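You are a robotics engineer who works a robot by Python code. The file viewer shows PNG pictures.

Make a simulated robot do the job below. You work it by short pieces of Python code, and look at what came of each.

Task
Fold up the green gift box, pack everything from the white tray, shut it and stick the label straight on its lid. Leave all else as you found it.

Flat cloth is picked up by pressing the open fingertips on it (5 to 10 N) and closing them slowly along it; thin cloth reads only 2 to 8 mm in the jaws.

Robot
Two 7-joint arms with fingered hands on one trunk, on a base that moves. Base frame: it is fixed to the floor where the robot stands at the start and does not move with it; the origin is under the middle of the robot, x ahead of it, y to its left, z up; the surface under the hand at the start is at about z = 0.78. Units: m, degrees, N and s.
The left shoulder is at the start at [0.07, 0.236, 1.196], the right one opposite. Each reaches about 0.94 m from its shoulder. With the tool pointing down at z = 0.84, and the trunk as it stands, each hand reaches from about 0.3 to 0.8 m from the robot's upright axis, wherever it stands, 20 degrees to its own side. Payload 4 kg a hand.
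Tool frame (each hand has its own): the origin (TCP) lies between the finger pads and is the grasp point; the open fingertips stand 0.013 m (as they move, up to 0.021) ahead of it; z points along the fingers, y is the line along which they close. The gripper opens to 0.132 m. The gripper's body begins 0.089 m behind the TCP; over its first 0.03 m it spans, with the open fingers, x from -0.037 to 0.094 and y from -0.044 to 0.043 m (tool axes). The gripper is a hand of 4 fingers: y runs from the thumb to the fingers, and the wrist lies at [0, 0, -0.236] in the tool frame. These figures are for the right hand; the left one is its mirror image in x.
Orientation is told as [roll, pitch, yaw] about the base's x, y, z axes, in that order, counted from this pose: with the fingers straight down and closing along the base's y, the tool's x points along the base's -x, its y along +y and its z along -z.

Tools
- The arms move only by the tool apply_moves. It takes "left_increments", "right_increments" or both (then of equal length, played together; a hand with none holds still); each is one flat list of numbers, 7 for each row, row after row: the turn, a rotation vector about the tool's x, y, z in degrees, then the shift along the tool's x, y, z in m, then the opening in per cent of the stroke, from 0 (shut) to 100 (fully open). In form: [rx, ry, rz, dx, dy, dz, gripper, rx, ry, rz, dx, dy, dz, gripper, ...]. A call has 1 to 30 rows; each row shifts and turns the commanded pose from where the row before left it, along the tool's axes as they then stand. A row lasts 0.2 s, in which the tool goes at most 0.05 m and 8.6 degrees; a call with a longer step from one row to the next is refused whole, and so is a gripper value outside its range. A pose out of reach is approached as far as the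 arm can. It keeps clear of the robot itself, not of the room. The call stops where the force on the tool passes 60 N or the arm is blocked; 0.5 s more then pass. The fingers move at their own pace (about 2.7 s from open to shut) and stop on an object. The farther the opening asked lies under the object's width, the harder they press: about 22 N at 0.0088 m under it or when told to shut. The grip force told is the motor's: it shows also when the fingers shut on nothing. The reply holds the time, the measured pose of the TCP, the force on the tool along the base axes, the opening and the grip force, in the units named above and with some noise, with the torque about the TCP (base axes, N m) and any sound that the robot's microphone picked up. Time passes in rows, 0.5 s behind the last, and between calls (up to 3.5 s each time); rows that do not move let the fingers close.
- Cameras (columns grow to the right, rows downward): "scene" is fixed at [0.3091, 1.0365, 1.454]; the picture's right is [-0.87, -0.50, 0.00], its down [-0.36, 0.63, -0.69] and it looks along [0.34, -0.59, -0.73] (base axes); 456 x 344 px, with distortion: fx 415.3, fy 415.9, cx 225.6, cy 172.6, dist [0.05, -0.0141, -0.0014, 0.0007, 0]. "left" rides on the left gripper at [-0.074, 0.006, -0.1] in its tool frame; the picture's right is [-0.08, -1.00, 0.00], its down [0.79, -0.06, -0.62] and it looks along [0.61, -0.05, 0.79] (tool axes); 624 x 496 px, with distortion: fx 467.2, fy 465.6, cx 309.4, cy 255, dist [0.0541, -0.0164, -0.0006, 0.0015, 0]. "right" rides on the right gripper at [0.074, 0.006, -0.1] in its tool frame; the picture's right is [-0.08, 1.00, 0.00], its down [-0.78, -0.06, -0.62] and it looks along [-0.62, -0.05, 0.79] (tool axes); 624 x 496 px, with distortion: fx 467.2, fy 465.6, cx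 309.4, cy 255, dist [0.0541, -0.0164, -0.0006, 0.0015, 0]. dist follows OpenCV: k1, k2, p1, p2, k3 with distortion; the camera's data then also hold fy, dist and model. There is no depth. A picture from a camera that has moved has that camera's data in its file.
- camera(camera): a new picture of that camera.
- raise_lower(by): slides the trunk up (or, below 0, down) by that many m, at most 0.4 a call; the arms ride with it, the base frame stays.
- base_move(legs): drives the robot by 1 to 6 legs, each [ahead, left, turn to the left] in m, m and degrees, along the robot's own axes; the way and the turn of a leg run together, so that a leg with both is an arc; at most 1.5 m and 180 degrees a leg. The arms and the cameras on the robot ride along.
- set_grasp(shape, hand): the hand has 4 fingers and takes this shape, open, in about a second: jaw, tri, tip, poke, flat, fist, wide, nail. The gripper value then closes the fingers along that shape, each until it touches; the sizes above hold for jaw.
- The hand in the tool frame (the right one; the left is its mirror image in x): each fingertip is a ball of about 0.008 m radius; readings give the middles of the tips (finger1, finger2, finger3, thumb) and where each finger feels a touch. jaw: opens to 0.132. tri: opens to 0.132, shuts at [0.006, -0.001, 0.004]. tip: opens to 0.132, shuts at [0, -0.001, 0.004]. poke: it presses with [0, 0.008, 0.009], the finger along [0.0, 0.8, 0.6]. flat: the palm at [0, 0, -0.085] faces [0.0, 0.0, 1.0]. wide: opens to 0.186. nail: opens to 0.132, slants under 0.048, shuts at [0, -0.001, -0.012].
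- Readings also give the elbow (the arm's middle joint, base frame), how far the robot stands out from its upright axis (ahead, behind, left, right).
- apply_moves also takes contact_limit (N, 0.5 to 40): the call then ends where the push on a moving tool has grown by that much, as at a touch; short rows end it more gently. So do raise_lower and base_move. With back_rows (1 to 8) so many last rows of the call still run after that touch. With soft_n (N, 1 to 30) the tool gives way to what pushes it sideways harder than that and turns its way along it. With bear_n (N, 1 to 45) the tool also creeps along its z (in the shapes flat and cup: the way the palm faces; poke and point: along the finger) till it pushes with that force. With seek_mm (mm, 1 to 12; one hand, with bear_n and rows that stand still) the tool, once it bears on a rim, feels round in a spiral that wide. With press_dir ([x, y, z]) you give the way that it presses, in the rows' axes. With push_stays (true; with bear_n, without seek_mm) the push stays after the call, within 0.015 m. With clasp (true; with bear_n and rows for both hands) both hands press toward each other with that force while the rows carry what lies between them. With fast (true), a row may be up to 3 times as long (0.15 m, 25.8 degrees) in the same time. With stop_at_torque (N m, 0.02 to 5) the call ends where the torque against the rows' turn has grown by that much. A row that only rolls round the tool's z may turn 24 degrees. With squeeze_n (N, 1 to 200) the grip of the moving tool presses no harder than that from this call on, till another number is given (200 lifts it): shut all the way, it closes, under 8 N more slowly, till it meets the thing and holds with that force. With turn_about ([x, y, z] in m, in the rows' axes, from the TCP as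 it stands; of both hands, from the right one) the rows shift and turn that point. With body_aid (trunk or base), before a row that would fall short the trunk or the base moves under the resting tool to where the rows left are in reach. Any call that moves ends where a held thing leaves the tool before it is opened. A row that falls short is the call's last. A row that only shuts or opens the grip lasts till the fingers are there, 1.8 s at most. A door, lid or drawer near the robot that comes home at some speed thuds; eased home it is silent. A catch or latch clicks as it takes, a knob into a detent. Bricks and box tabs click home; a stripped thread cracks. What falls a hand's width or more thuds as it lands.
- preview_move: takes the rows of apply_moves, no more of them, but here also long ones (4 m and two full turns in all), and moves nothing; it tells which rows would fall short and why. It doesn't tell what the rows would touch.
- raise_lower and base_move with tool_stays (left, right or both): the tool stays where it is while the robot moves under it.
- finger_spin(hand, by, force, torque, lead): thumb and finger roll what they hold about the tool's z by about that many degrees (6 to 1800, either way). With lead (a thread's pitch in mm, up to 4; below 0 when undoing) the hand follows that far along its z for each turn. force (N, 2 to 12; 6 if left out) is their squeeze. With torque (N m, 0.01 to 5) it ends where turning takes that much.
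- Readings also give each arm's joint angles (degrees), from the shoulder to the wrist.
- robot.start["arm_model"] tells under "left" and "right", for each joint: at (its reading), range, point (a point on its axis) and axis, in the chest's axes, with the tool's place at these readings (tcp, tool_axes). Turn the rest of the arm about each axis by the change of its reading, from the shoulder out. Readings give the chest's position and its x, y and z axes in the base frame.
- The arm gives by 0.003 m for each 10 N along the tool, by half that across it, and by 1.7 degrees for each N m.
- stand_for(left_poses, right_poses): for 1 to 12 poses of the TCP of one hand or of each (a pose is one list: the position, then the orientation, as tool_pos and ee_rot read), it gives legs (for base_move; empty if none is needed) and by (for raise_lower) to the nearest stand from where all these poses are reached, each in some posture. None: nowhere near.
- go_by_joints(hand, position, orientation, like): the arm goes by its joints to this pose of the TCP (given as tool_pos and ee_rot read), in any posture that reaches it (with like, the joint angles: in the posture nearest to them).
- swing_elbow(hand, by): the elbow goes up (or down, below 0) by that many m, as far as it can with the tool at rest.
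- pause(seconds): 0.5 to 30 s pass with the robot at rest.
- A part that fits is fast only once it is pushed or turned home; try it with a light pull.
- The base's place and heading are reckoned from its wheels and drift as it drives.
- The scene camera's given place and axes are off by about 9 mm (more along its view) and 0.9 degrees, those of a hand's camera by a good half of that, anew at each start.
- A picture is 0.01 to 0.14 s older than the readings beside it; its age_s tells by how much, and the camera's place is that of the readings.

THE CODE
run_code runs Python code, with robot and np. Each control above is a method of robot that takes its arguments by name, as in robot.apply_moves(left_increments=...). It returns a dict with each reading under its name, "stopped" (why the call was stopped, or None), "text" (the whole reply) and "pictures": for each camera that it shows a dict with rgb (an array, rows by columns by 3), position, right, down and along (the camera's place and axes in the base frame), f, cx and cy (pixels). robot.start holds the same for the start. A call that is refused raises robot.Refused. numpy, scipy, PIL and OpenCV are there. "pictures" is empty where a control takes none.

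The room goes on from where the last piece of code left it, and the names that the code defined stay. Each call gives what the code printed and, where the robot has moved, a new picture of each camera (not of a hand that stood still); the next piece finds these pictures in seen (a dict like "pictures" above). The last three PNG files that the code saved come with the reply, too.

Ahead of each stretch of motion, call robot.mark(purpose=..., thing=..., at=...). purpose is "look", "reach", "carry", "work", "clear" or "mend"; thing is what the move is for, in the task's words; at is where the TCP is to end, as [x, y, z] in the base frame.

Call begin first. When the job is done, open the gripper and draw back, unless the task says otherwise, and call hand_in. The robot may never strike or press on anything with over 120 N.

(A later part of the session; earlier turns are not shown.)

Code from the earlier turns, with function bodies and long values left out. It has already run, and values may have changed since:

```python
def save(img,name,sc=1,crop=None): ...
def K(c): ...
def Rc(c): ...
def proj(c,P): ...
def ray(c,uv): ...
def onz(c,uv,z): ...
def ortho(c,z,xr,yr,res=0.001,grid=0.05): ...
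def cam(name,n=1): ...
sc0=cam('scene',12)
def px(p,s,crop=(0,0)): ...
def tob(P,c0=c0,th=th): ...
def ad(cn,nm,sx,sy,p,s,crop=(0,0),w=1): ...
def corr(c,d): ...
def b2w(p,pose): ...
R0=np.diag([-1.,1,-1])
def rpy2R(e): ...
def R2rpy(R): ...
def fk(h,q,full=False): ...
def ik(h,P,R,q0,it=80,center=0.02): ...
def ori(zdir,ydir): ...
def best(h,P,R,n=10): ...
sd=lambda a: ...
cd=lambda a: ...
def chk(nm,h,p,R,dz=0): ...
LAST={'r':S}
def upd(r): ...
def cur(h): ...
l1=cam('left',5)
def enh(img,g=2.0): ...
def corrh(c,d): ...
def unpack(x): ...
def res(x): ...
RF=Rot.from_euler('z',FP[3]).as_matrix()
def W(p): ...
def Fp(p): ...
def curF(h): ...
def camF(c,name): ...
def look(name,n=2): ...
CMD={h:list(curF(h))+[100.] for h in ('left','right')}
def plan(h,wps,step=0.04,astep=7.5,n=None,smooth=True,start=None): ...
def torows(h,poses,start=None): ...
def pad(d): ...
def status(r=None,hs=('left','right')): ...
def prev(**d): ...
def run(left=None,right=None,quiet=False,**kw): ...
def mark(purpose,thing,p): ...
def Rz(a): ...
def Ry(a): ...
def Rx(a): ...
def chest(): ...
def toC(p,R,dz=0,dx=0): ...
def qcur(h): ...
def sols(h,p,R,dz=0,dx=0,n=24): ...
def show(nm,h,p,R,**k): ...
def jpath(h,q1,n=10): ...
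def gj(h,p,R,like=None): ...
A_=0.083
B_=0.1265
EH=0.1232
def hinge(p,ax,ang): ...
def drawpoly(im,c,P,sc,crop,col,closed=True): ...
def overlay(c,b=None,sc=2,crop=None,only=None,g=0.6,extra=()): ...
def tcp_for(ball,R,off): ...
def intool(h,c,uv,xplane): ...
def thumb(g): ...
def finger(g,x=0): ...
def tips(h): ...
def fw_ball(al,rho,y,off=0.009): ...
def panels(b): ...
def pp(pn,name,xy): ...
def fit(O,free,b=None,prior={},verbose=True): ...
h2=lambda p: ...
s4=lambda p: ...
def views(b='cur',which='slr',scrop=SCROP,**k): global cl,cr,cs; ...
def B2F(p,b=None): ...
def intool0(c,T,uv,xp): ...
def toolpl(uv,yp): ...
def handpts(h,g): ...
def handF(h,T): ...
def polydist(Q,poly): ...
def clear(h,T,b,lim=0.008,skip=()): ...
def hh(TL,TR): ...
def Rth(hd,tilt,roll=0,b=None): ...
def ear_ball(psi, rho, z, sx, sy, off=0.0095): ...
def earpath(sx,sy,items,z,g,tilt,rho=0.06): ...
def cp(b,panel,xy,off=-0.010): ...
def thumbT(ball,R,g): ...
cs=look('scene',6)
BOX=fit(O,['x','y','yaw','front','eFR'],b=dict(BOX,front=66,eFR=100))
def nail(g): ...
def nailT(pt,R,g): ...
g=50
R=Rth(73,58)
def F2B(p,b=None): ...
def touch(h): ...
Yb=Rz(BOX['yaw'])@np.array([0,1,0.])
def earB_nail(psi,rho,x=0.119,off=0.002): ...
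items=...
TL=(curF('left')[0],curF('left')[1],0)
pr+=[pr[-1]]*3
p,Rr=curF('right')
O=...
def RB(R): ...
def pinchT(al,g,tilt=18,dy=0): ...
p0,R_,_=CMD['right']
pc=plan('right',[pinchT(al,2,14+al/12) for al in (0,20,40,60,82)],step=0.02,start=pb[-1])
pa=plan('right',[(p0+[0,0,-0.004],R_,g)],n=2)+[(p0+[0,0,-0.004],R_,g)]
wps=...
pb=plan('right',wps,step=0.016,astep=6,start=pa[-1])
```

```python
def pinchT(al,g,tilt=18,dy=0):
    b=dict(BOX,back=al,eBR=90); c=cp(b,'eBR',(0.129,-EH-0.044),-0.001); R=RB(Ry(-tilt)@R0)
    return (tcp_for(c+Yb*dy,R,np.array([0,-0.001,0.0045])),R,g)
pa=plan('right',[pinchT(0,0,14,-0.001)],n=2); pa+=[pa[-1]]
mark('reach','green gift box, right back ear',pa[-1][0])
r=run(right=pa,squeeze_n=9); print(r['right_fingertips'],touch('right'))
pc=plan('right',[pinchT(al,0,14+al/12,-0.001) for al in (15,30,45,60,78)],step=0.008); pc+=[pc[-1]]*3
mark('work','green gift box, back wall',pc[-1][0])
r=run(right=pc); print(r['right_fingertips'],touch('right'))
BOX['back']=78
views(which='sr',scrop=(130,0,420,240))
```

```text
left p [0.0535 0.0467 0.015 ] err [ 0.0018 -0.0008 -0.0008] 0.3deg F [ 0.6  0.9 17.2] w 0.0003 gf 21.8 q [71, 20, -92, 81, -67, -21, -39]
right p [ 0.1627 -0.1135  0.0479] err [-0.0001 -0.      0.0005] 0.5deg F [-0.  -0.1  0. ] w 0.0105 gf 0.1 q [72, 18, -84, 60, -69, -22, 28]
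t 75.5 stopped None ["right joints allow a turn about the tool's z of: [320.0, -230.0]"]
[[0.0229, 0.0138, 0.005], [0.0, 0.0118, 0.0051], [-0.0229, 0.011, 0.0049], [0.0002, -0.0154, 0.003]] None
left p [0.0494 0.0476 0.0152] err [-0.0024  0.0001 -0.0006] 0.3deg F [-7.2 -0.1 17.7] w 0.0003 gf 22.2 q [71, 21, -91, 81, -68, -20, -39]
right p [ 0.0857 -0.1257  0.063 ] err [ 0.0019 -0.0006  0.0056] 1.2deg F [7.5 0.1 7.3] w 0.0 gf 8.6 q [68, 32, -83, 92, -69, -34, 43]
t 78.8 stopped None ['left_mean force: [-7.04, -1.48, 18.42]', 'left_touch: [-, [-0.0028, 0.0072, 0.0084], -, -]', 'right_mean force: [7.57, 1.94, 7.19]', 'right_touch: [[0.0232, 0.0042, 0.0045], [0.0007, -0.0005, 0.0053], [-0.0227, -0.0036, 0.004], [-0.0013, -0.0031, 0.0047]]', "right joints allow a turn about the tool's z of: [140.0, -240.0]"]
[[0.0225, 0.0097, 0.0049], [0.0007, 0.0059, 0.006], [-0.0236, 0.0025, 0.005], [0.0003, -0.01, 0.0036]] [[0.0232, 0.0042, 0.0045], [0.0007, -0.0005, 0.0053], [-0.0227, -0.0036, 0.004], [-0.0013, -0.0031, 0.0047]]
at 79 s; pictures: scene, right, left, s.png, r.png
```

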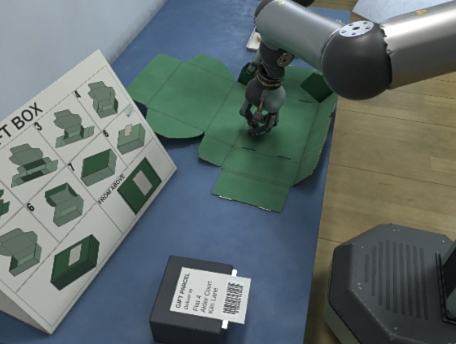

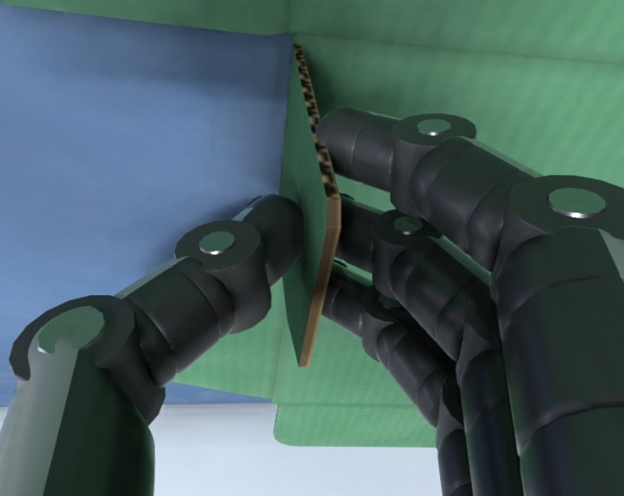

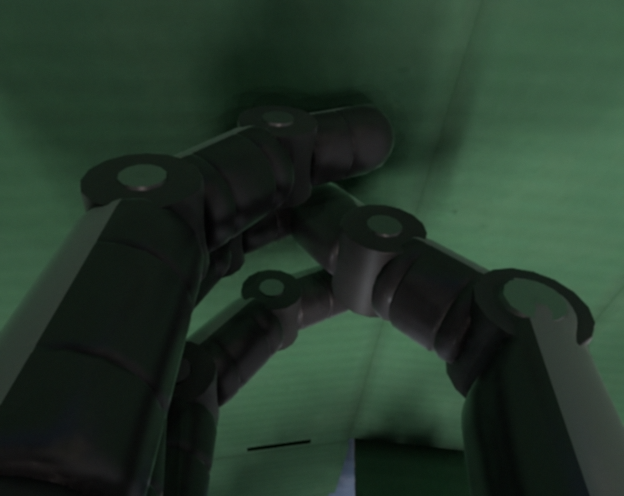

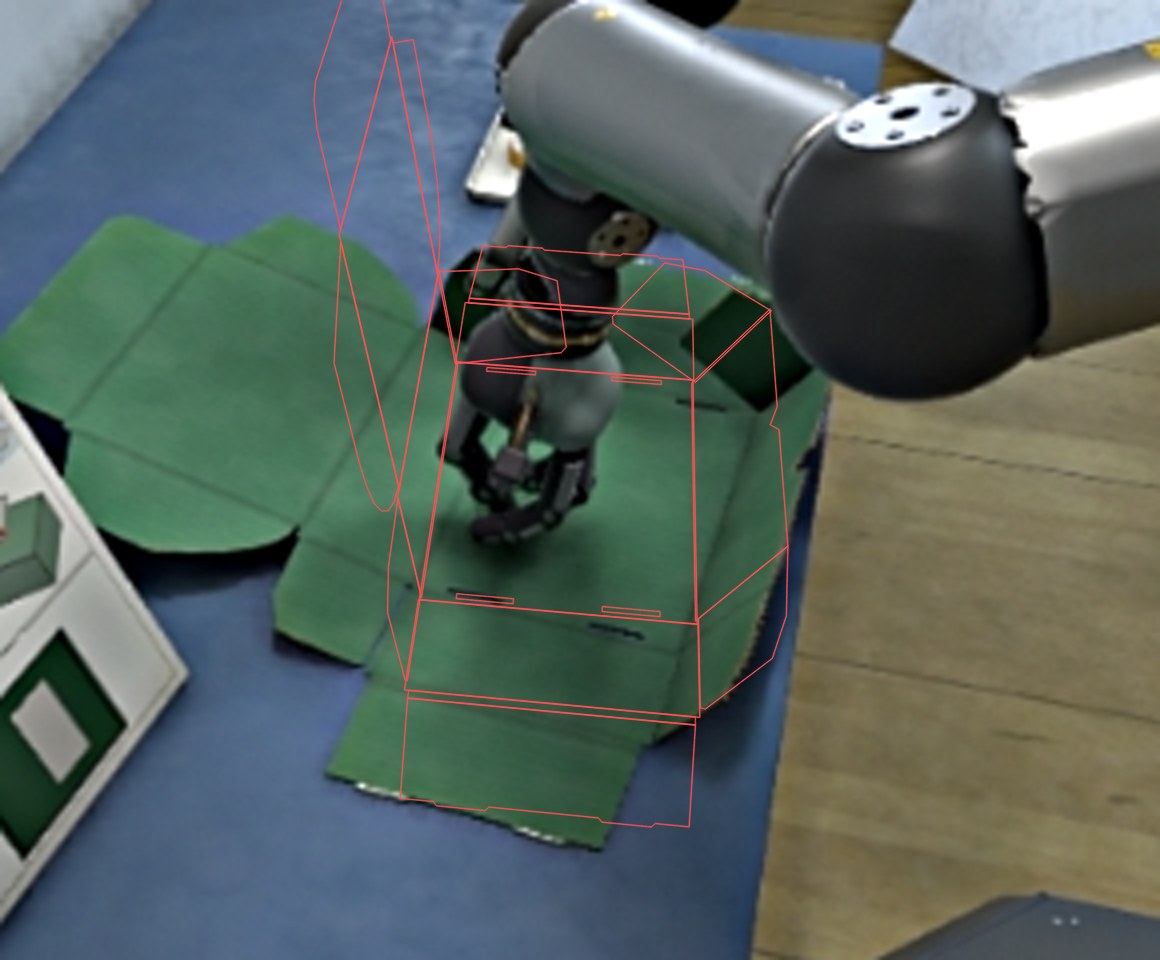

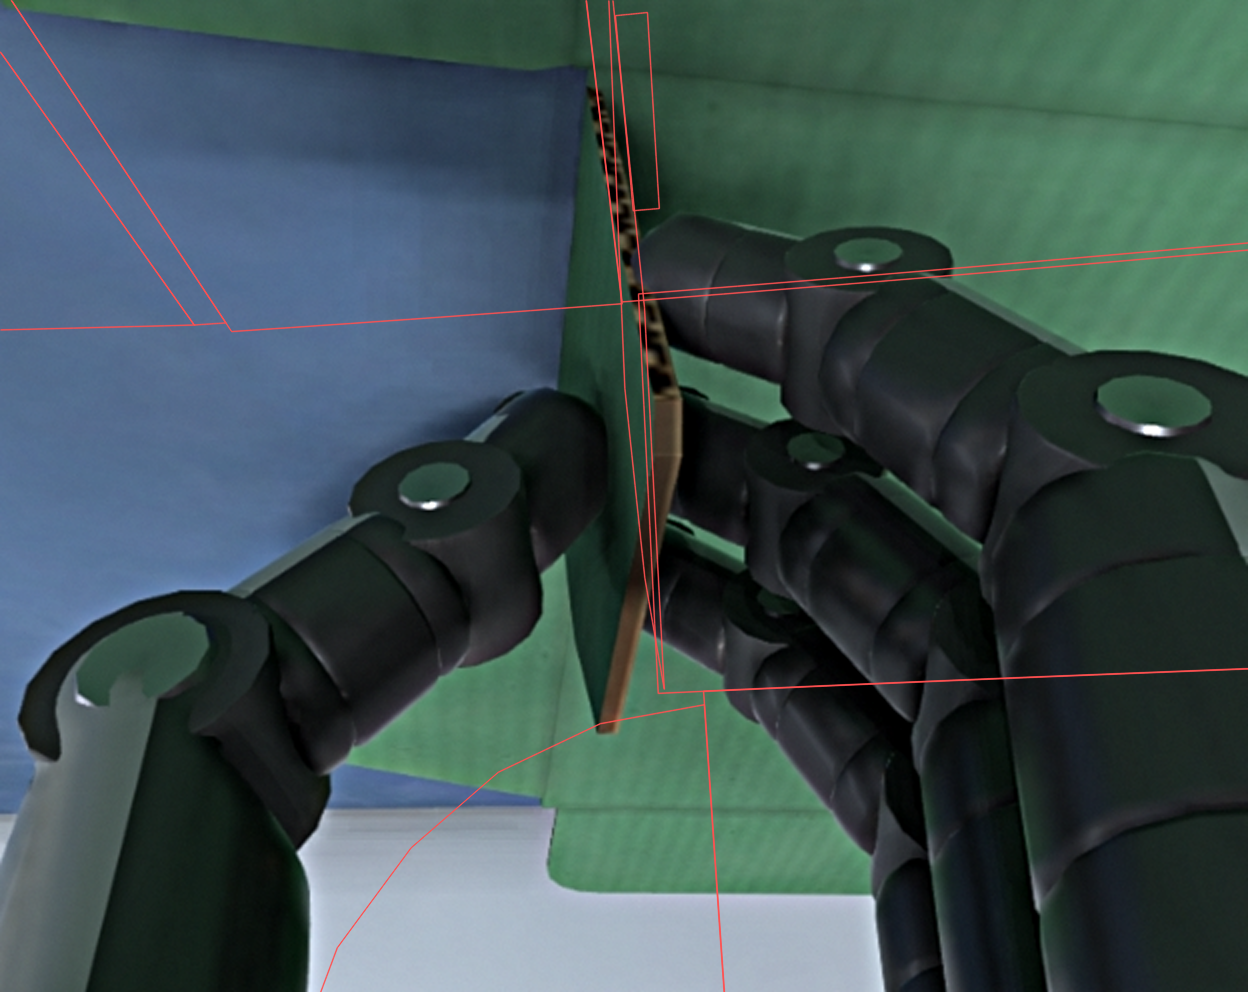

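```python
print(LAST['r']['text'])
s4b=lambda p:px(p,4,(130,0))
cl=look('left')
O=[(cs,'iL',(0.0767,0.2858),s4b((327,773))),(cs,'iL',(-0.0767,0.2858),s4b((602,850))),(cs,'base',(0.0611,0.1205),s4b((449,590))),(cs,'base',(-0.0267,0.1205),s4b((591,625))),(cs,'base',(-0.0611,0.1205),s4b((644,636))),(cs,'base',(-0.0267,-0.1205),s4b((678,400))),(cs,'base',(-0.0611,-0.1205),s4b((726,409))),
(cs,'eBL',(0.1417,0.202),s4b((274,629))),(cs,'lid',(0.1617,0.1157),s4b((299,525))),(cs,'lid',(0.322,0.113),s4b((67,421))),(cs,'lid',(0.322,-0.113),s4b((211,246))),(cs,'dR',(0.2904,-0.1832),s4b((286,215))),(cs,'tuck',(0.3914,-0.095),s4b((108,221))),
(cs,'eFR',(-0.0855,-0.198),s4b((681,343))),(cs,'front',((-0.16,0.02),(-0.16,0.1)),s4b((782,570))),
(cr,'base',(0.0835,-B_),h2((583,67))),(cr,'base',((A_,-0.1),(A_,0.1)),h2((1248,129))),(cr,'sR',((0.0835,-0.13),(0.0835,-0.2)),h2((0,11))),(cr,'eBR',(0.1417,-0.202),h2((616,733))),(cr,'eBR',(0.0896,-0.202),h2((682,455))),(cr,'eBR',(0.0855,-0.198),h2((681,397))),(cr,'lid',(0.322,-0.1104),h2((555,808))),
(cl,'base',(0.0267,-0.1205),(248,449)),(cl,'base',(0.0611,-0.1205),(310,441))]
BOX=fit(O,['x','y','yaw','back','lid','front','eBR'],b=dict(BOX,yaw=-8,x=0,back=20))
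save(overlay(cs,BOX,4,(130,0,420,240)),'s.png')
print('tcp',F2B(curF('right')[0]),'holder',F2B(tips('left')[1]),'F',np.array(LAST['r']['right_mean force'])@RF@Rz(BOX['yaw']),'M',np.array(LAST['r']['right_wrist_torque'])@RF@Rz(BOX['yaw']))
print(np.linalg.inv(panels(BOX)['TeBR'])@np.r_[tips('right')[3],1])
```

```text
time_s: 78.8
left_tool_pos: [0.6471, 0.2974, 0.798]
left_ee_rot: [-9.4, 5.9, 99.8]
left_force: [-6.9, -2.0, 17.7]
left_mean force: [-7.04, -1.48, 18.42]
left_still pressing with: 18
left_wrist_torque: [-0.04, 0.24, -0.01]
left_width: 0.0003
left_grasp_force: 22.2
left_shape: jaw
left_fingertips: [[-0.0231, -0.0088, -0.0001], [0.0003, 0.0084, 0.005], [0.0231, -0.0077, 0.0002], [0.0001, -0.0008, 0.0002]]
left_touch: [-, [-0.0028, 0.0072, 0.0084], -, -]
left_joint angles: [70.7, 20.6, -91.4, 81.0, -67.7, -20.3, -39.0]
left_elbow: [0.3992, 0.5215, 1.1695]
right_tool_pos: [0.7269, 0.1393, 0.8458]
right_ee_rot: [0.1, -21.6, 22.9]
right_force: [7.2, 2.0, 7.3]
right_mean force: [7.57, 1.94, 7.19]
right_wrist_torque: [0.06, -0.01, -0.14]
right_width: 0.0
right_grasp_force: 8.6
right_shape: jaw
right_fingertips: [[0.0225, 0.0097, 0.0049], [0.0007, 0.0059, 0.006], [-0.0236, 0.0025, 0.005], [0.0003, -0.01, 0.0036]]
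right_touch: [[0.0232, 0.0042, 0.0045], [0.0007, -0.0005, 0.0053], [-0.0227, -0.0036, 0.004], [-0.0013, -0.0031, 0.0047]]
right_joint angles: [68.5, 32.1, -83.2, 92.1, -69.0, -34.0, 42.7]
right_elbow: [0.5574, -0.1818, 1.1689]
right joints allow a turn about the tool's z of: [140.0, -240.0]
trunk travel left (down, up): [-0.757, 0.183]
robot x, y, heading: [0.1114, 0.1041, 15.1]
stands out: [0.641, 0.288, 0.397, 0.467]
chest position: [0.1107, 0.1055, 1.2773]
chest axes: [[0.9668, 0.2555, -0.0019], [-0.2555, 0.9668, 0.0003], [0.0019, 0.0002, 1.0]]
{'x': -0.0027, 'y': -0.0007, 'yaw': -4.2, 'back': 13.8, 'lid': -1.8, 'front': 54.1, 'eBR': 93.6} res [0.6 0.3 0.4 0.6 0.7 0.5 0.5 0.6 0.4 1.4 0.4 0.3 0.5 0.2 0.1 4.1 2.  3.2
 3.8 0.6 0.5 2.  7.  5.5]
tcp [ 0.09716282 -0.11827866  0.06298221] holder [0.04093716 0.05119276 0.0089    ] F [7.79951001 0.48594606 7.19      ] M [ 0.05706014 -0.02107464 -0.14      ]
[ 0.1142821  -0.17739663 -0.00911634  1.        ]
at 79 s; pictures: s.png
```

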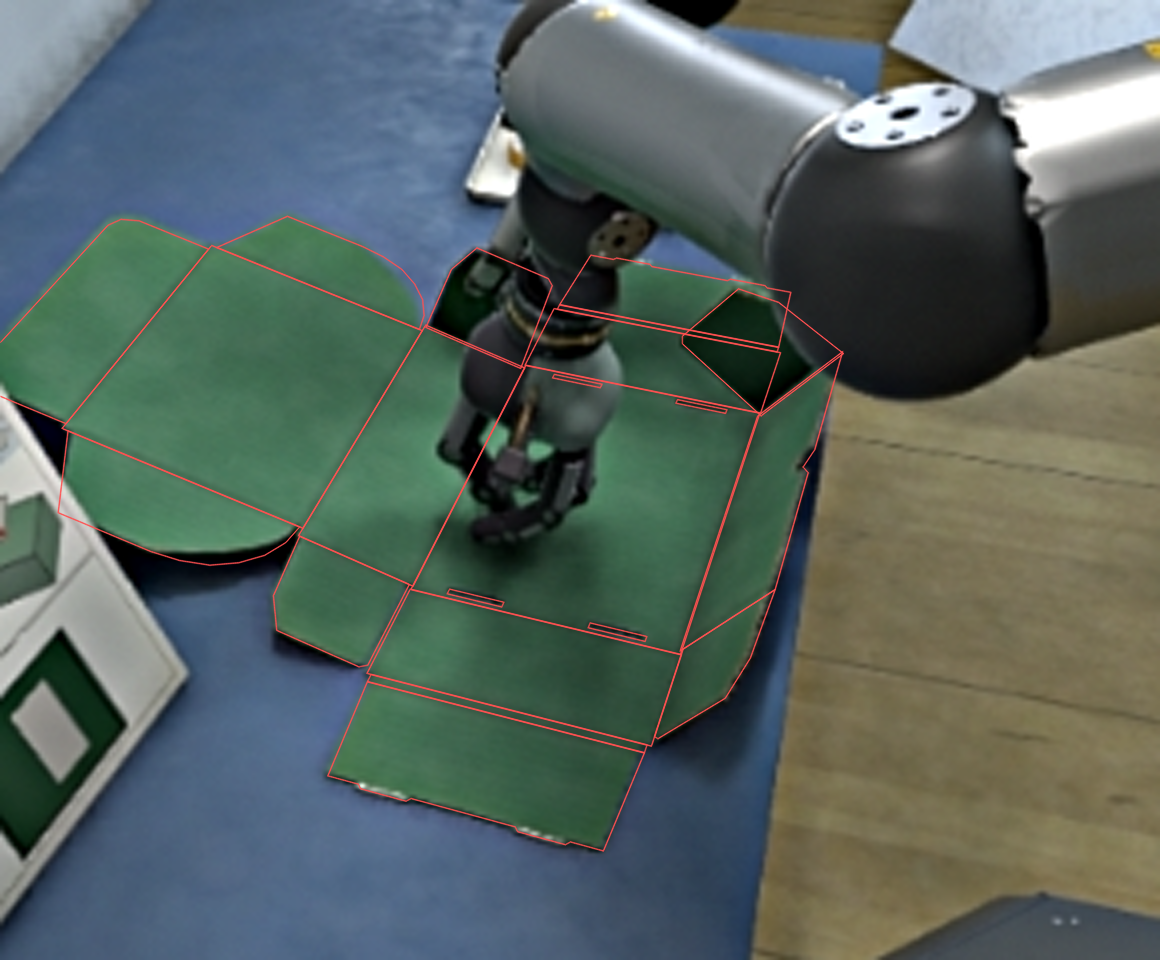

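```python
mark('mend','green gift box, base held down',curF('left')[0])
CMD['left']=list(curF('left'))+[0]
r=run(left=[tuple(CMD['left'])]*5,bear_n=28,push_stays=True); print(r['left_fingertips'])
Yb=Rz(BOX['yaw'])@np.array([0,1,0.]); Xb=Rz(BOX['yaw'])@np.array([1,0,0.])
PIV=np.array([0,-0.002,0.0045])
pm,Rm=curF('right'); cm=F2B(pm+Rm@PIV); cc=F2B(CMD['right'][0]+CMD['right'][1]@PIV)
H0=np.array([A_,0,-0.001])
rad=np.hypot(*(cm-H0)[[0,2]]); ph0=np.degrees(np.arctan2(cm[2]-H0[2],cm[0]-H0[0])); radc=np.hypot(*(cc-H0)[[0,2]]); print(cm,cc,rad,radc,ph0)
AL0=BOX['back']
def arcT(al,tilt,yawoff=0,dr=0,y=-EH-0.001):
    ph=ph0+al-AL0; c=B2F((A_+(rad+dr)*cd(ph),y,-0.001+(rad+dr)*sd(ph))); R=RB(Rz(yawoff)@Ry(-tilt)@R0)
    return (tcp_for(c,R,PIV),R,0)
TL=(curF('left')[0],curF('left')[1],0)
items=[(22,20,10,-0.005,cc[1]),(32,19,7,-0.004,-0.122),(45,17,4,-0.003,-0.123),(60,15,2,-0.002,-0.124),(76,13,0,-0.001,-0.124)]
wps=[arcT(*it) for it in items]
for it,T in zip(items,wps): print(it[0],clear('right',T,dict(BOX,back=it[0],eBR=90,lid=0),0.012,skip=('eBR',)),clear('left',TL,dict(BOX,back=it[0]),skip=('base',)),hh(TL,T))
pc=plan('right',wps[:3],step=0.005); pc+=[pc[-1]]*3
mark('work','green gift box, back wall',wps[-1][0])
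r=run(right=pc,squeeze_n=16); print(r['right_fingertips'],r['right_wrist_torque'])
BOX.update(back=44,lid=0,eBR=90)
views(which='sr',scrop=(130,0,420,240))
```

```text
left p [0.0494 0.047  0.0147] err [0. 0. 0.] 0.0deg F [-11.4   1.   26.2] w 0.0003 gf 21.8 q [71, 20, -91, 80, -68, -20, -39]
right p [ 0.0852 -0.1259  0.0629] err [ 0.0014 -0.0008  0.0055] 1.2deg F [ 8.1 -0.2  7. ] w 0.0 gf 9.0 q [68, 32, -83, 92, -69, -34, 42]
t 80.0 stopped None ['left_mean force: [-9.78, -0.94, 24.04]', 'left_touch: [-, [-0.0037, 0.007, 0.0097], -, -]', 'right_mean force: [7.62, 1.54, 6.68]', 'right_touch: [[0.0239, 0.0036, 0.0053], [0.0008, 0.0004, 0.0053], [-0.0217, -0.0044, 0.0039], [-0.0018, -0.0038, 0.0056]]', "left joints allow a turn about the tool's z of: [160.0, -230.0]"]
[[-0.0231, -0.0088, -0.0001], [0.0, 0.0094, 0.0048], [0.0231, -0.0077, 0.0002], [0.0001, -0.0008, 0.0002]]
[ 0.0987552  -0.1201034   0.05869822] [ 0.09719811 -0.11943478  0.0531429 ] 0.06174223359580321 0.05597356740943127 75.21592391971177
22 [] ['table:f1tip 0'] sidebox-f2prox 89
32 [] ['table:f1tip 0'] sidebox-f2prox 88
45 [] ['table:f1tip 0'] sidebox-f2prox 86
60 [] ['table:f1tip 0'] sidebox-f2prox 86
76 [] ['back:thprox 2i', 'table:f1tip 0'] sidebox-f3prox 86
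left p [0.0491 0.047  0.0146] err [-0.0003 -0.     -0.0001] 0.0deg F [-10.5   2.1  26.7] w 0.0003 gf 21.5 q [71, 20, -91, 80, -68, -20, -39]
right p [ 0.0566 -0.1288  0.0635] err [ 0.0032 -0.0026  0.0038] 1.8deg F [10.3 -1.4  4.7] w 0.0 gf 16.6 q [72, 31, -88, 96, -74, -33, 60]
t 82.1 stopped None ['left_mean force: [-10.67, -0.58, 26.64]', 'left_touch: [-, [-0.0034, 0.0068, 0.0105], -, -]', 'right_mean force: [10.38, 0.62, 5.14]', 'right_touch: [[0.024, 0.0042, 0.0054], [0.0011, 0.0003, 0.0054], [-0.0217, -0.0042, 0.004], [-0.0006, -0.0035, 0.0041]]', "right joints allow a turn about the tool's z of: [110.0, -250.0]"]
[[0.0229, 0.0086, 0.0056], [-0.0003, 0.0054, 0.0049], [-0.0227, 0.0023, 0.0052], [0.0003, -0.01, 0.0036]] [0.03, -0.18, -0.13]
at 82 s; pictures: scene, right, s.png, r.png
```

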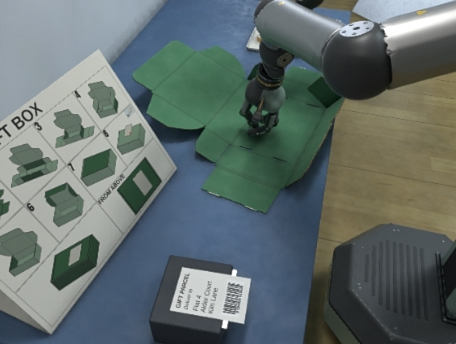

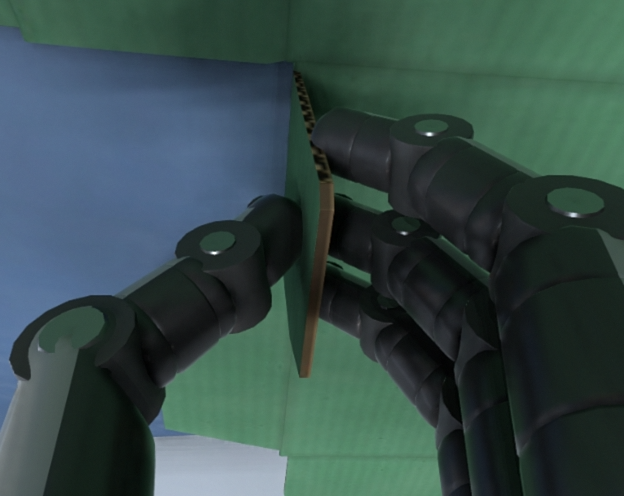

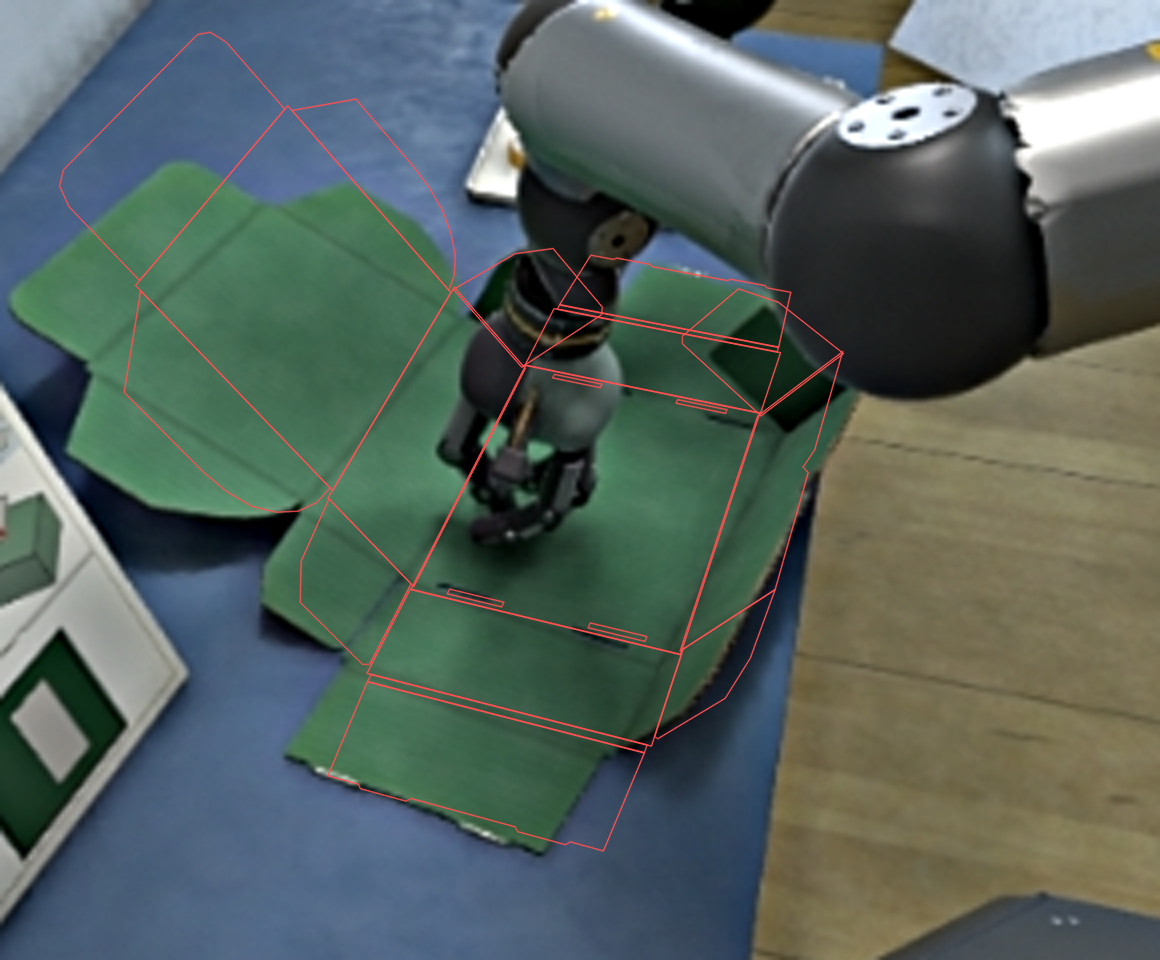

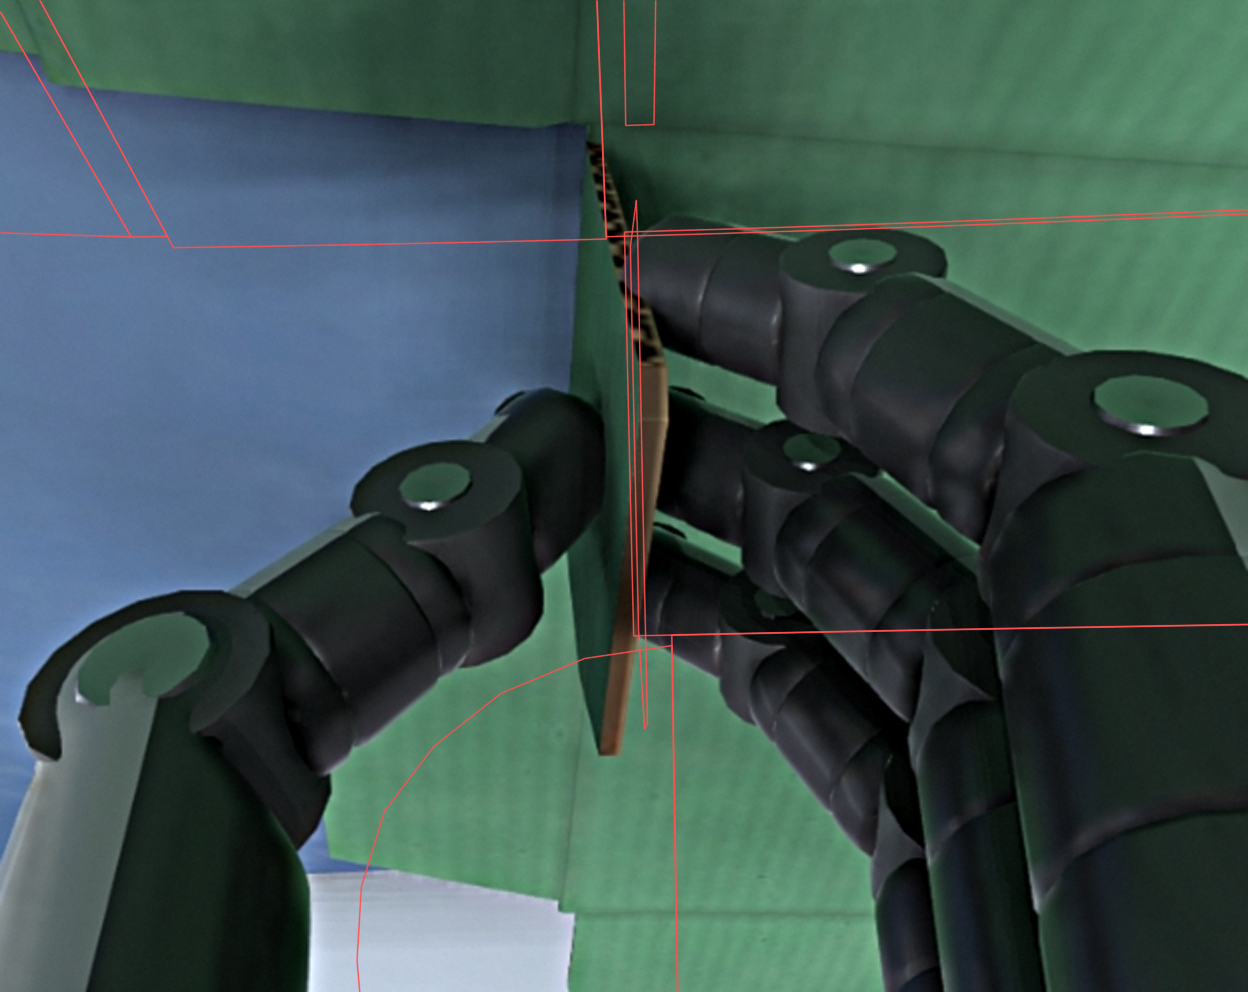

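```python
O=[(cs,'iL',(0.0767,0.2858),s4b((287,755))),(cs,'iL',(-0.0767,0.2858),s4b((544,853))),(cs,'base',(0.0611,0.1205),s4b((439,584))),(cs,'base',(-0.0267,0.1205),s4b((574,629))),(cs,'base',(-0.0611,0.1205),s4b((627,647))),(cs,'base',(-0.0267,-0.1205),s4b((707,414))),(cs,'base',(-0.0611,-0.1205),s4b((752,427))),
(cs,'eBL',(0.1417,0.202),s4b((263,602))),(cs,'lid',(0.1617,0.1157),s4b((299,511))),(cs,'lid',(0.322,0.113),s4b((88,362))),(cs,'lid',(0.322,-0.113),s4b((267,203))),(cs,'dR',(0.2904,-0.1832),s4b((348,183))),(cs,'dL',(0.2904,0.1832),s4b((68,451))),
(cs,'eFR',(-0.0855,-0.198),s4b((711,354))),(cs,'front',((-0.16,0.02),(-0.16,0.1)),s4b((765,590))),
(cr,'base',(0.0835,-B_),h2((583,124))),(cr,'base',((A_,-0.1),(A_,0.1)),h2((1248,166))),(cr,'sR',(0.0835,-0.204),h2((50,83))),(cr,'eBR',(0.1417,-0.202),h2((620,754))),(cr,'eBR',(0.0896,-0.202),h2((668,420))),(cr,'eBR',(0.0855,-0.198),h2((666,363))),(cr,'lid',(0.322,-0.1104),h2((574,912)))]
BOX=fit(O,['x','y','yaw','back','lid','front','eBR'],b=dict(BOX,yaw=-10,back=22))
def pinchstate():
    global cm,cc,rad,ph0,AL0,Xb,Yb
    Yb=Rz(BOX['yaw'])@np.array([0,1,0.]); Xb=Rz(BOX['yaw'])@np.array([1,0,0.])
    pm,Rm=curF('right'); cm=F2B(pm+Rm@PIV); cc=F2B(CMD['right'][0]+CMD['right'][1]@PIV)
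    rad=np.hypot(*(cm-H0)[[0,2]]); ph0=np.degrees(np.arctan2(cm[2]-H0[2],cm[0]-H0[0])); AL0=BOX['back']
    F=np.array(LAST['r'].get('right_mean force',LAST['r']['right_force']))@RF@Rz(BOX['yaw']); M=np.array(LAST['r']['right_wrist_torque'])@RF@Rz(BOX['yaw']); t=F2B(pm)-H0
    print('pinch',cm.round(4),'cmd',cc.round(4),'rad %.4f polar %.1f'%(rad,ph0),'F',F.round(1),'M',M.round(2),'crease moment %.2f'%(t[2]*F[0]-t[0]*F[2]+M[1]),'hand yaw',R2rpy(Rz(-BOX['yaw'])@Rm).round(1))
pinchstate()
items=[(25,25,9,-0.007,cc[1]),(30,30,8,-0.008,cc[1]),(36,34,7,-0.008,cc[1]-0.001)]
wps=[arcT(*it) for it in items]
for it,T in zip(items,wps): print(it[0],clear('right',T,dict(BOX,back=it[0],eBR=90,lid=0),0.02,skip=('eBR',)),hh(TL,T),(T[0]-CMD['right'][0]).round(4))
prev(right=plan('right',wps,step=0.004,astep=3))
```

```text
{'x': -0.0092, 'y': 0.0042, 'yaw': -11.1, 'back': 18.7, 'lid': -0.4, 'front': 53.1, 'eBR': 93.7} res [0.3 0.3 0.1 0.2 0.2 0.7 0.3 0.5 2.4 0.9 0.9 0.5 0.7 0.4 0.1 5.8 1.3 3.1
 1.1 0.3 0.3 1.9]
pinch [ 0.0918 -0.1196  0.0592] cmd [ 0.0881 -0.1176  0.0554] rad 0.0609 polar 81.7 F [10.4 -0.1  5.1] M [ 0.02 -0.18 -0.13] crease moment 0.45 hand yaw [  0.2 -18.7  10.2]
25 ['eFR:cam 19o'] sidebox-f2prox 85 [-0.0037  0.0007 -0.0028]
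30 ['eFR:cam 4o'] sidebox-f3prox 84 [-0.0085  0.0016 -0.004 ]
36 ['eFR:cam -5o'] sidebox-f3prox 83 [-0.0143  0.0017 -0.0047]
6 rows: every row is in reach
right fingertips at the last pose, as now bent (base frame): [[0.664, 0.134, 0.819], [0.683, 0.133, 0.832], [0.702, 0.134, 0.845], [0.685, 0.119, 0.833]]
at 82 s; pictures: scene
```

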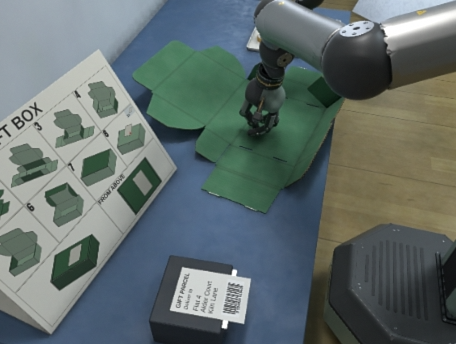

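```python
def arcT(al,tilt,yawoff=0,dr=0,y=-EH-0.001,side=0):
    ph=ph0+al-AL0; c=B2F((A_+(rad+dr)*cd(ph),y,-0.001+(rad+dr)*sd(ph))); R=RB(Rz(yawoff)@Ry(-tilt)@Rx(side)@R0)
    return (tcp_for(c,R,PIV),R,0)
items=[(23.5,25,10,-0.0065,-0.118,5),(29,32,9,-0.008,-0.118,10),(35,39,8,-0.008,-0.119,14),(42,46,7,-0.007,-0.120,16)]
wps=[arcT(*it) for it in items]
for it,T in zip(items,wps): print(it[0],clear('right',T,dict(BOX,back=it[0],eBR=92,lid=0),0.02,skip=('eBR',)),hh(TL,T),T[1][:,2].round(2))
pc=plan('right',wps,step=0.004,astep=2.5); pc+=[pc[-1]]*3
r=prev(right=pc)
if 'every row is in reach' in r['text']:
    mark('work','green gift box, back wall',wps[-1][0])
    r=run(right=pc,squeeze_n=18); print(r['right_fingertips'],r['right_wrist_torque'])
    BOX.update(back=40,lid=0)
    views(which='sr',scrop=(130,0,420,240))
```

```text
23.5 [] sidebox-f2prox 90 [ 0.42  0.08 -0.9 ]
29 ['eFR:cam 15o'] sidebox-f3prox 92 [ 0.53  0.15 -0.84]
35 ['eFR:cam 17o'] sidebox-f3prox 95 [ 0.62  0.21 -0.75]
42 ['eFR:palm 18o'] sidebox-f3prox 97 [ 0.71  0.23 -0.67]
17 rows: every row is in reach
right fingertips at the last pose, as now bent (base frame): [[0.659, 0.132, 0.818], [0.676, 0.131, 0.833], [0.693, 0.132, 0.85], [0.681, 0.117, 0.831]]
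left p [0.0492 0.047  0.0147] err [-0.0001 -0.0001  0.    ] 0.1deg F [-8.2  2.6 25.6] w 0.0003 gf 22.0 q [71, 20, -91, 80, -68, -20, -39]
right p [ 0.0333 -0.1278  0.0602] err [ 0.0012 -0.0018  0.0058] 1.1deg F [ 2.1 -1.2 10.8] w 0.0 gf 18.2 q [59, 51, -102, 117, 0, -52, 11]
t 85.6 stopped None ['left_mean force: [-9.05, -0.22, 24.96]', 'left_touch: [-, [-0.0024, 0.0068, 0.0085], -, -]', 'right_mean force: [3.14, -0.89, 11.58]', 'right_touch: [[0.0232, 0.0022, 0.0014], [0.0001, 0.0006, 0.0021], [-0.0235, -0.0014, 0.0037], [-0.0002, -0.0031, 0.0052]]', "right joints allow a turn about the tool's z of: [250.0, -210.0]"]
[[0.0225, 0.0077, 0.0046], [0.0005, 0.0054, 0.0046], [-0.0229, 0.0042, 0.0063], [-0.0001, -0.0084, 0.0042]] [-0.05, -0.04, -0.13]
at 86 s; pictures: scene, right, s.png, r.png
```

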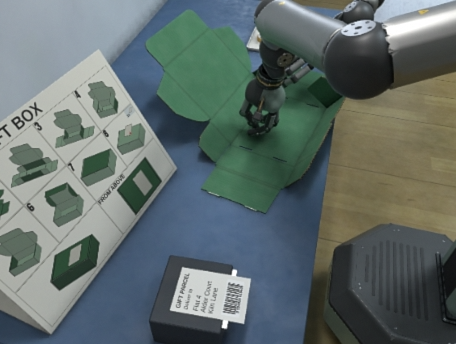

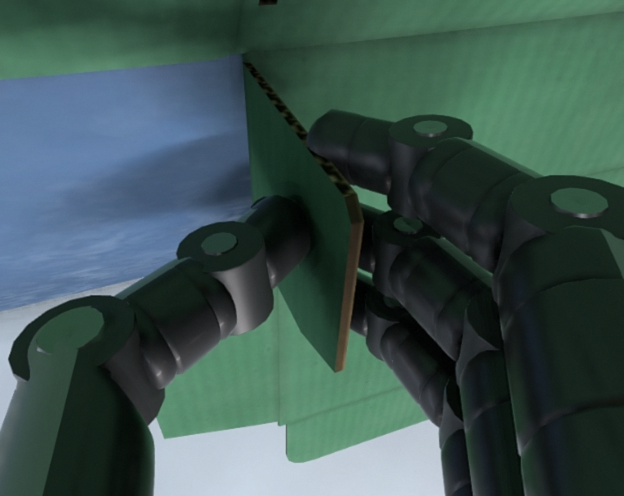

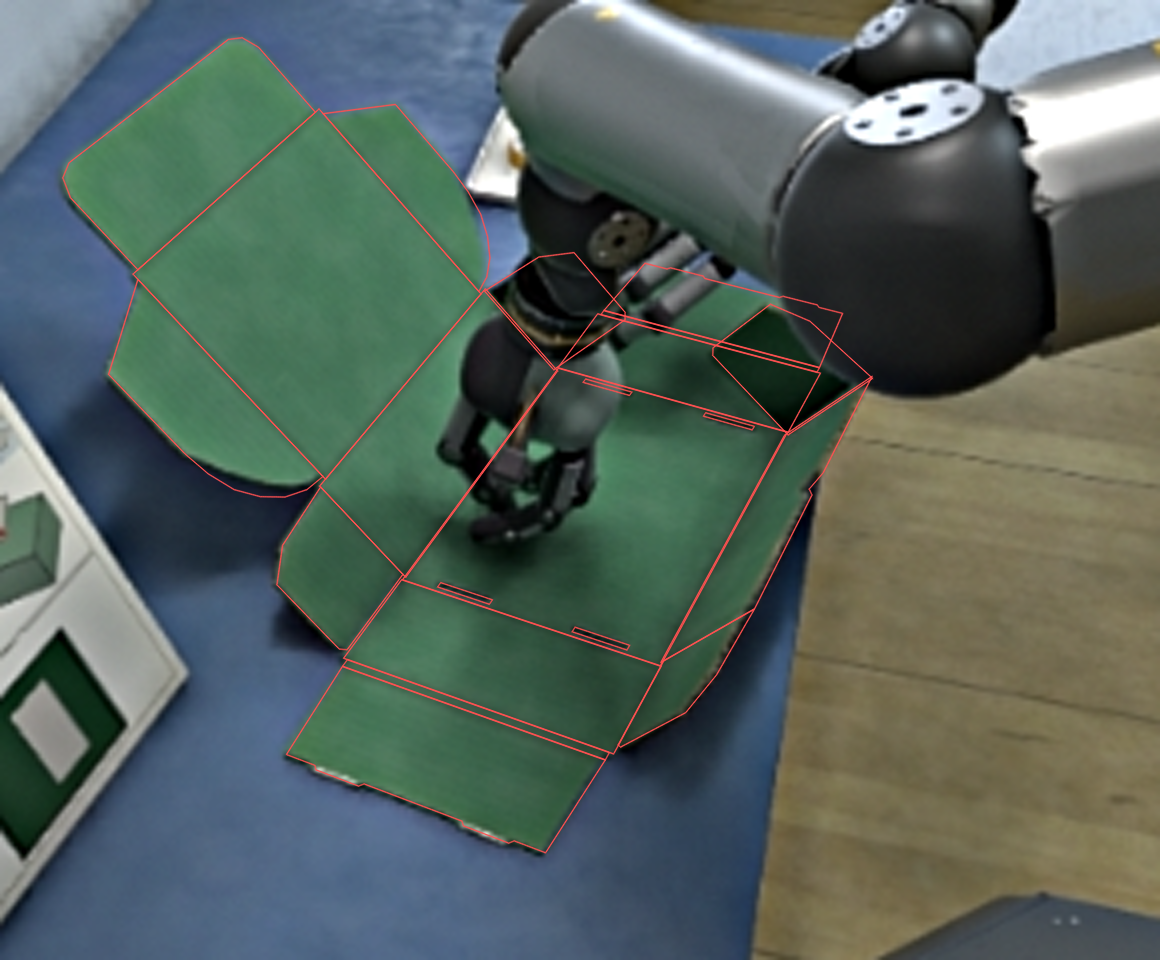

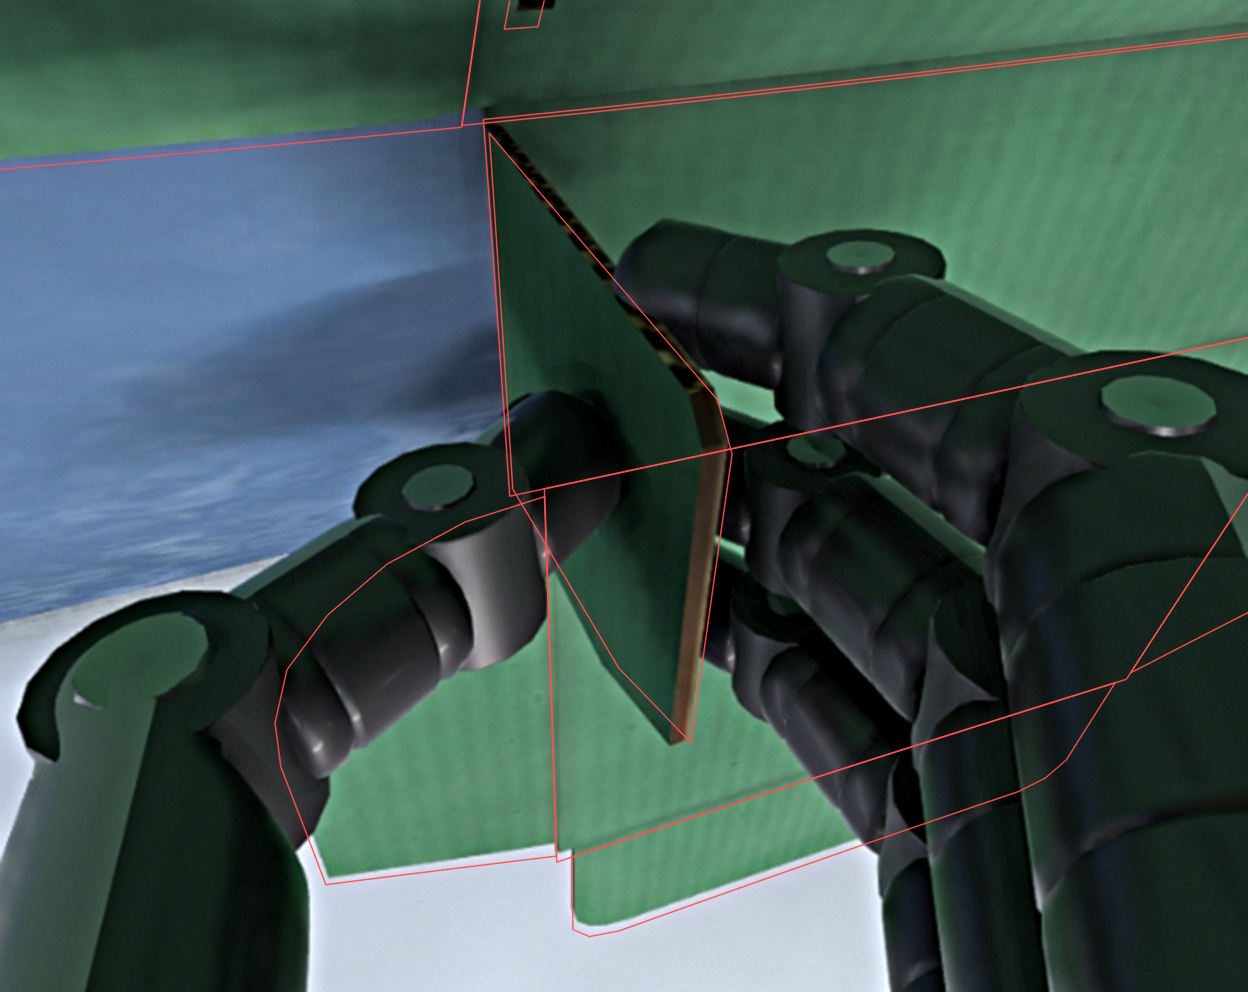

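```python
BOX['back']=40.5; pinchstate()
TL=(curF('left')[0],curF('left')[1],0)
items=[(49,42,6,-0.006,-0.121,16),(58,36,5,-0.005,-0.122,15),(67,29,4,-0.004,-0.123,14),(76,22,3,-0.003,-0.1235,13),(91,16,2,-0.002,-0.1235,12)]
wps=[arcT(*it) for it in items]
for it,T in zip(items,wps): print(it[0],clear('right',T,dict(BOX,back=it[0],eBR=91,lid=0),0.02,skip=('eBR',)),clear('left',TL,dict(BOX,back=it[0]),0.015,skip=('base',)),hh(TL,T))
print(clear('right',wps[-1],dict(BOX,back=91,front=90,eBR=91,lid=0),0.02,skip=('eBR',)))
pc=plan('right',wps[:4],step=0.005,astep=3); pc+=[pc[-1]]*3
r=prev(right=pc)
```

```text
pinch [ 0.0707 -0.1216  0.0568] cmd [ 0.0691 -0.12    0.051 ] rad 0.0591 polar 102.0 F [ 3.1 -1.1 11.6] M [-0.05 -0.04 -0.13] crease moment 0.34 hand yaw [ 16.6 -46.8   5.9]
49 ['eFR:cam 19o'] ['table:f1tip 0'] sidebox-f3prox 97
58 ['eFR:cam 15o'] ['table:f1tip 0'] sidebox-f3prox 96
67 ['eFR:cam 16o'] ['back:thprox 11i', 'table:f1tip 0'] sidebox-f3prox 96
76 ['eFR:cam 19o'] ['back:thprox 2i', 'lid:thprox 9i', 'table:f1tip 0'] sidebox-f3prox 97
91 ['base:f1tip 13i', 'back:f3tip 20i', 'eFR:cam 17o', 'sR:f1tip 16i', 'table:f1tip 15'] ['back:thprox -11i', 'lid:thprox -8i', 'table:f1tip 0'] sidebox-f3prox 100
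['base:f1tip 13i', 'back:f3tip 20i', 'eFR:f1tip 7i', 'sR:f1tip 16i', 'table:f1tip 15']
12 rows: every row is in reach
right fingertips at the last pose, as now bent (base frame): [[0.628, 0.126, 0.812], [0.65, 0.127, 0.819], [0.672, 0.128, 0.827], [0.652, 0.112, 0.818]]
at 86 s; pictures: scene
```

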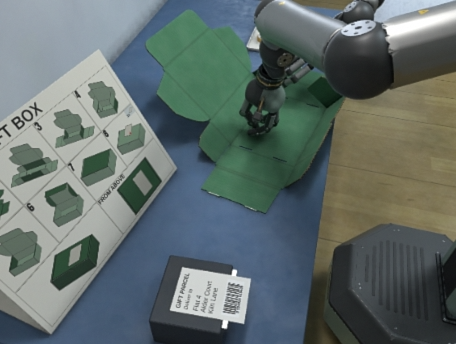

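```python
items[3]=(74,23,3,-0.003,-0.1235,13)
wps=[arcT(*it) for it in items]
pc=plan('right',wps[:4],step=0.005,astep=3); pc+=[pc[-1]]*3
mark('work','green gift box, back wall',pc[-1][0])
r=run(right=pc,squeeze_n=16); BOX['back']=73; pinchstate()
views(which='sr',scrop=(130,0,420,240))
c=camF(sc0,'scene')
cA,cB=onz(c,[px((531,494),3),px((163,988),3)],-0.002); e=(cB-cA)/np.linalg.norm(cB-cA)
d_=ray(c,px((298,142),3))[0]; cT=c['position']+d_*((cA-c['position'])@e)/(d_@e)
print('card',cA.round(3),cB.round(3),cT.round(3))
# label / dispenser by triangulation (left camera after the drive, scene)
def tri(obs):
    A=np.zeros((3,3)); b=np.zeros(3)
    for c_,uv in obs:
        d=ray(c_,uv)[0]; M=np.eye(3)-np.outer(d,d); A+=M; b+=M@c_['position']
    P=np.linalg.solve(A,b); return P,[float(np.linalg.norm(proj(c_,P)-uv).round(1)) for c_,uv in obs]
cl1=camF(l1,'left'); s8=lambda p:px(p,8,(135,240))
print('label front right',tri([(cl1,px((428,297),2.4)),(c,s8((930,308)))]))
print('bar front right',tri([(cl1,px((467,170),2.4)),(c,s8((818,238)))]))
```

```text
left p [0.0494 0.0469 0.0147] err [ 0.0001 -0.0001  0.    ] 0.2deg F [-9.   2.1 26.2] w 0.0003 gf 22.3 q [71, 20, -91, 80, -68, -20, -39]
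right p [ 0.0102 -0.1247  0.0462] err [ 0.0027 -0.0006  0.0034] 1.6deg F [ 7.4 -0.7  5.1] w 0.0 gf 16.2 q [63, 44, -88, 111, -54, -41, 56]
t 87.9 stopped None ['left_mean force: [-9.69, -0.08, 26.15]', 'left_touch: [-, [-0.0035, 0.0076, 0.0092], -, -]', 'right_mean force: [7.37, 1.72, 4.39]', 'right_touch: [[0.0195, 0.0036, -0.0032], [-0.0001, 0.0002, 0.0049], [-0.0232, 0.0, 0.0031], [-0.0003, -0.0025, 0.0044]]', "right joints allow a turn about the tool's z of: [140.0, -250.0]"]
pinch [ 0.0458 -0.1235  0.0418] cmd [ 0.0429 -0.1235  0.0383] rad 0.0567 polar 131.0 F [7.5 1.2 4.4] M [-0.04 -0.2   0.1 ] crease moment 0.33 hand yaw [ 13.4 -24.6   2.8]
card [ 0.199  0.212 -0.002] [ 0.258  0.633 -0.002] [0.348 0.191 0.258]
label front right (array([-0.03935115,  0.4984072 ,  0.07105793]), [2.7, 0.8])
bar front right (array([-0.01368136,  0.48854848,  0.07064755]), [3.5, 0.9])
at 88 s; pictures: scene, right, s.png, r.png
```

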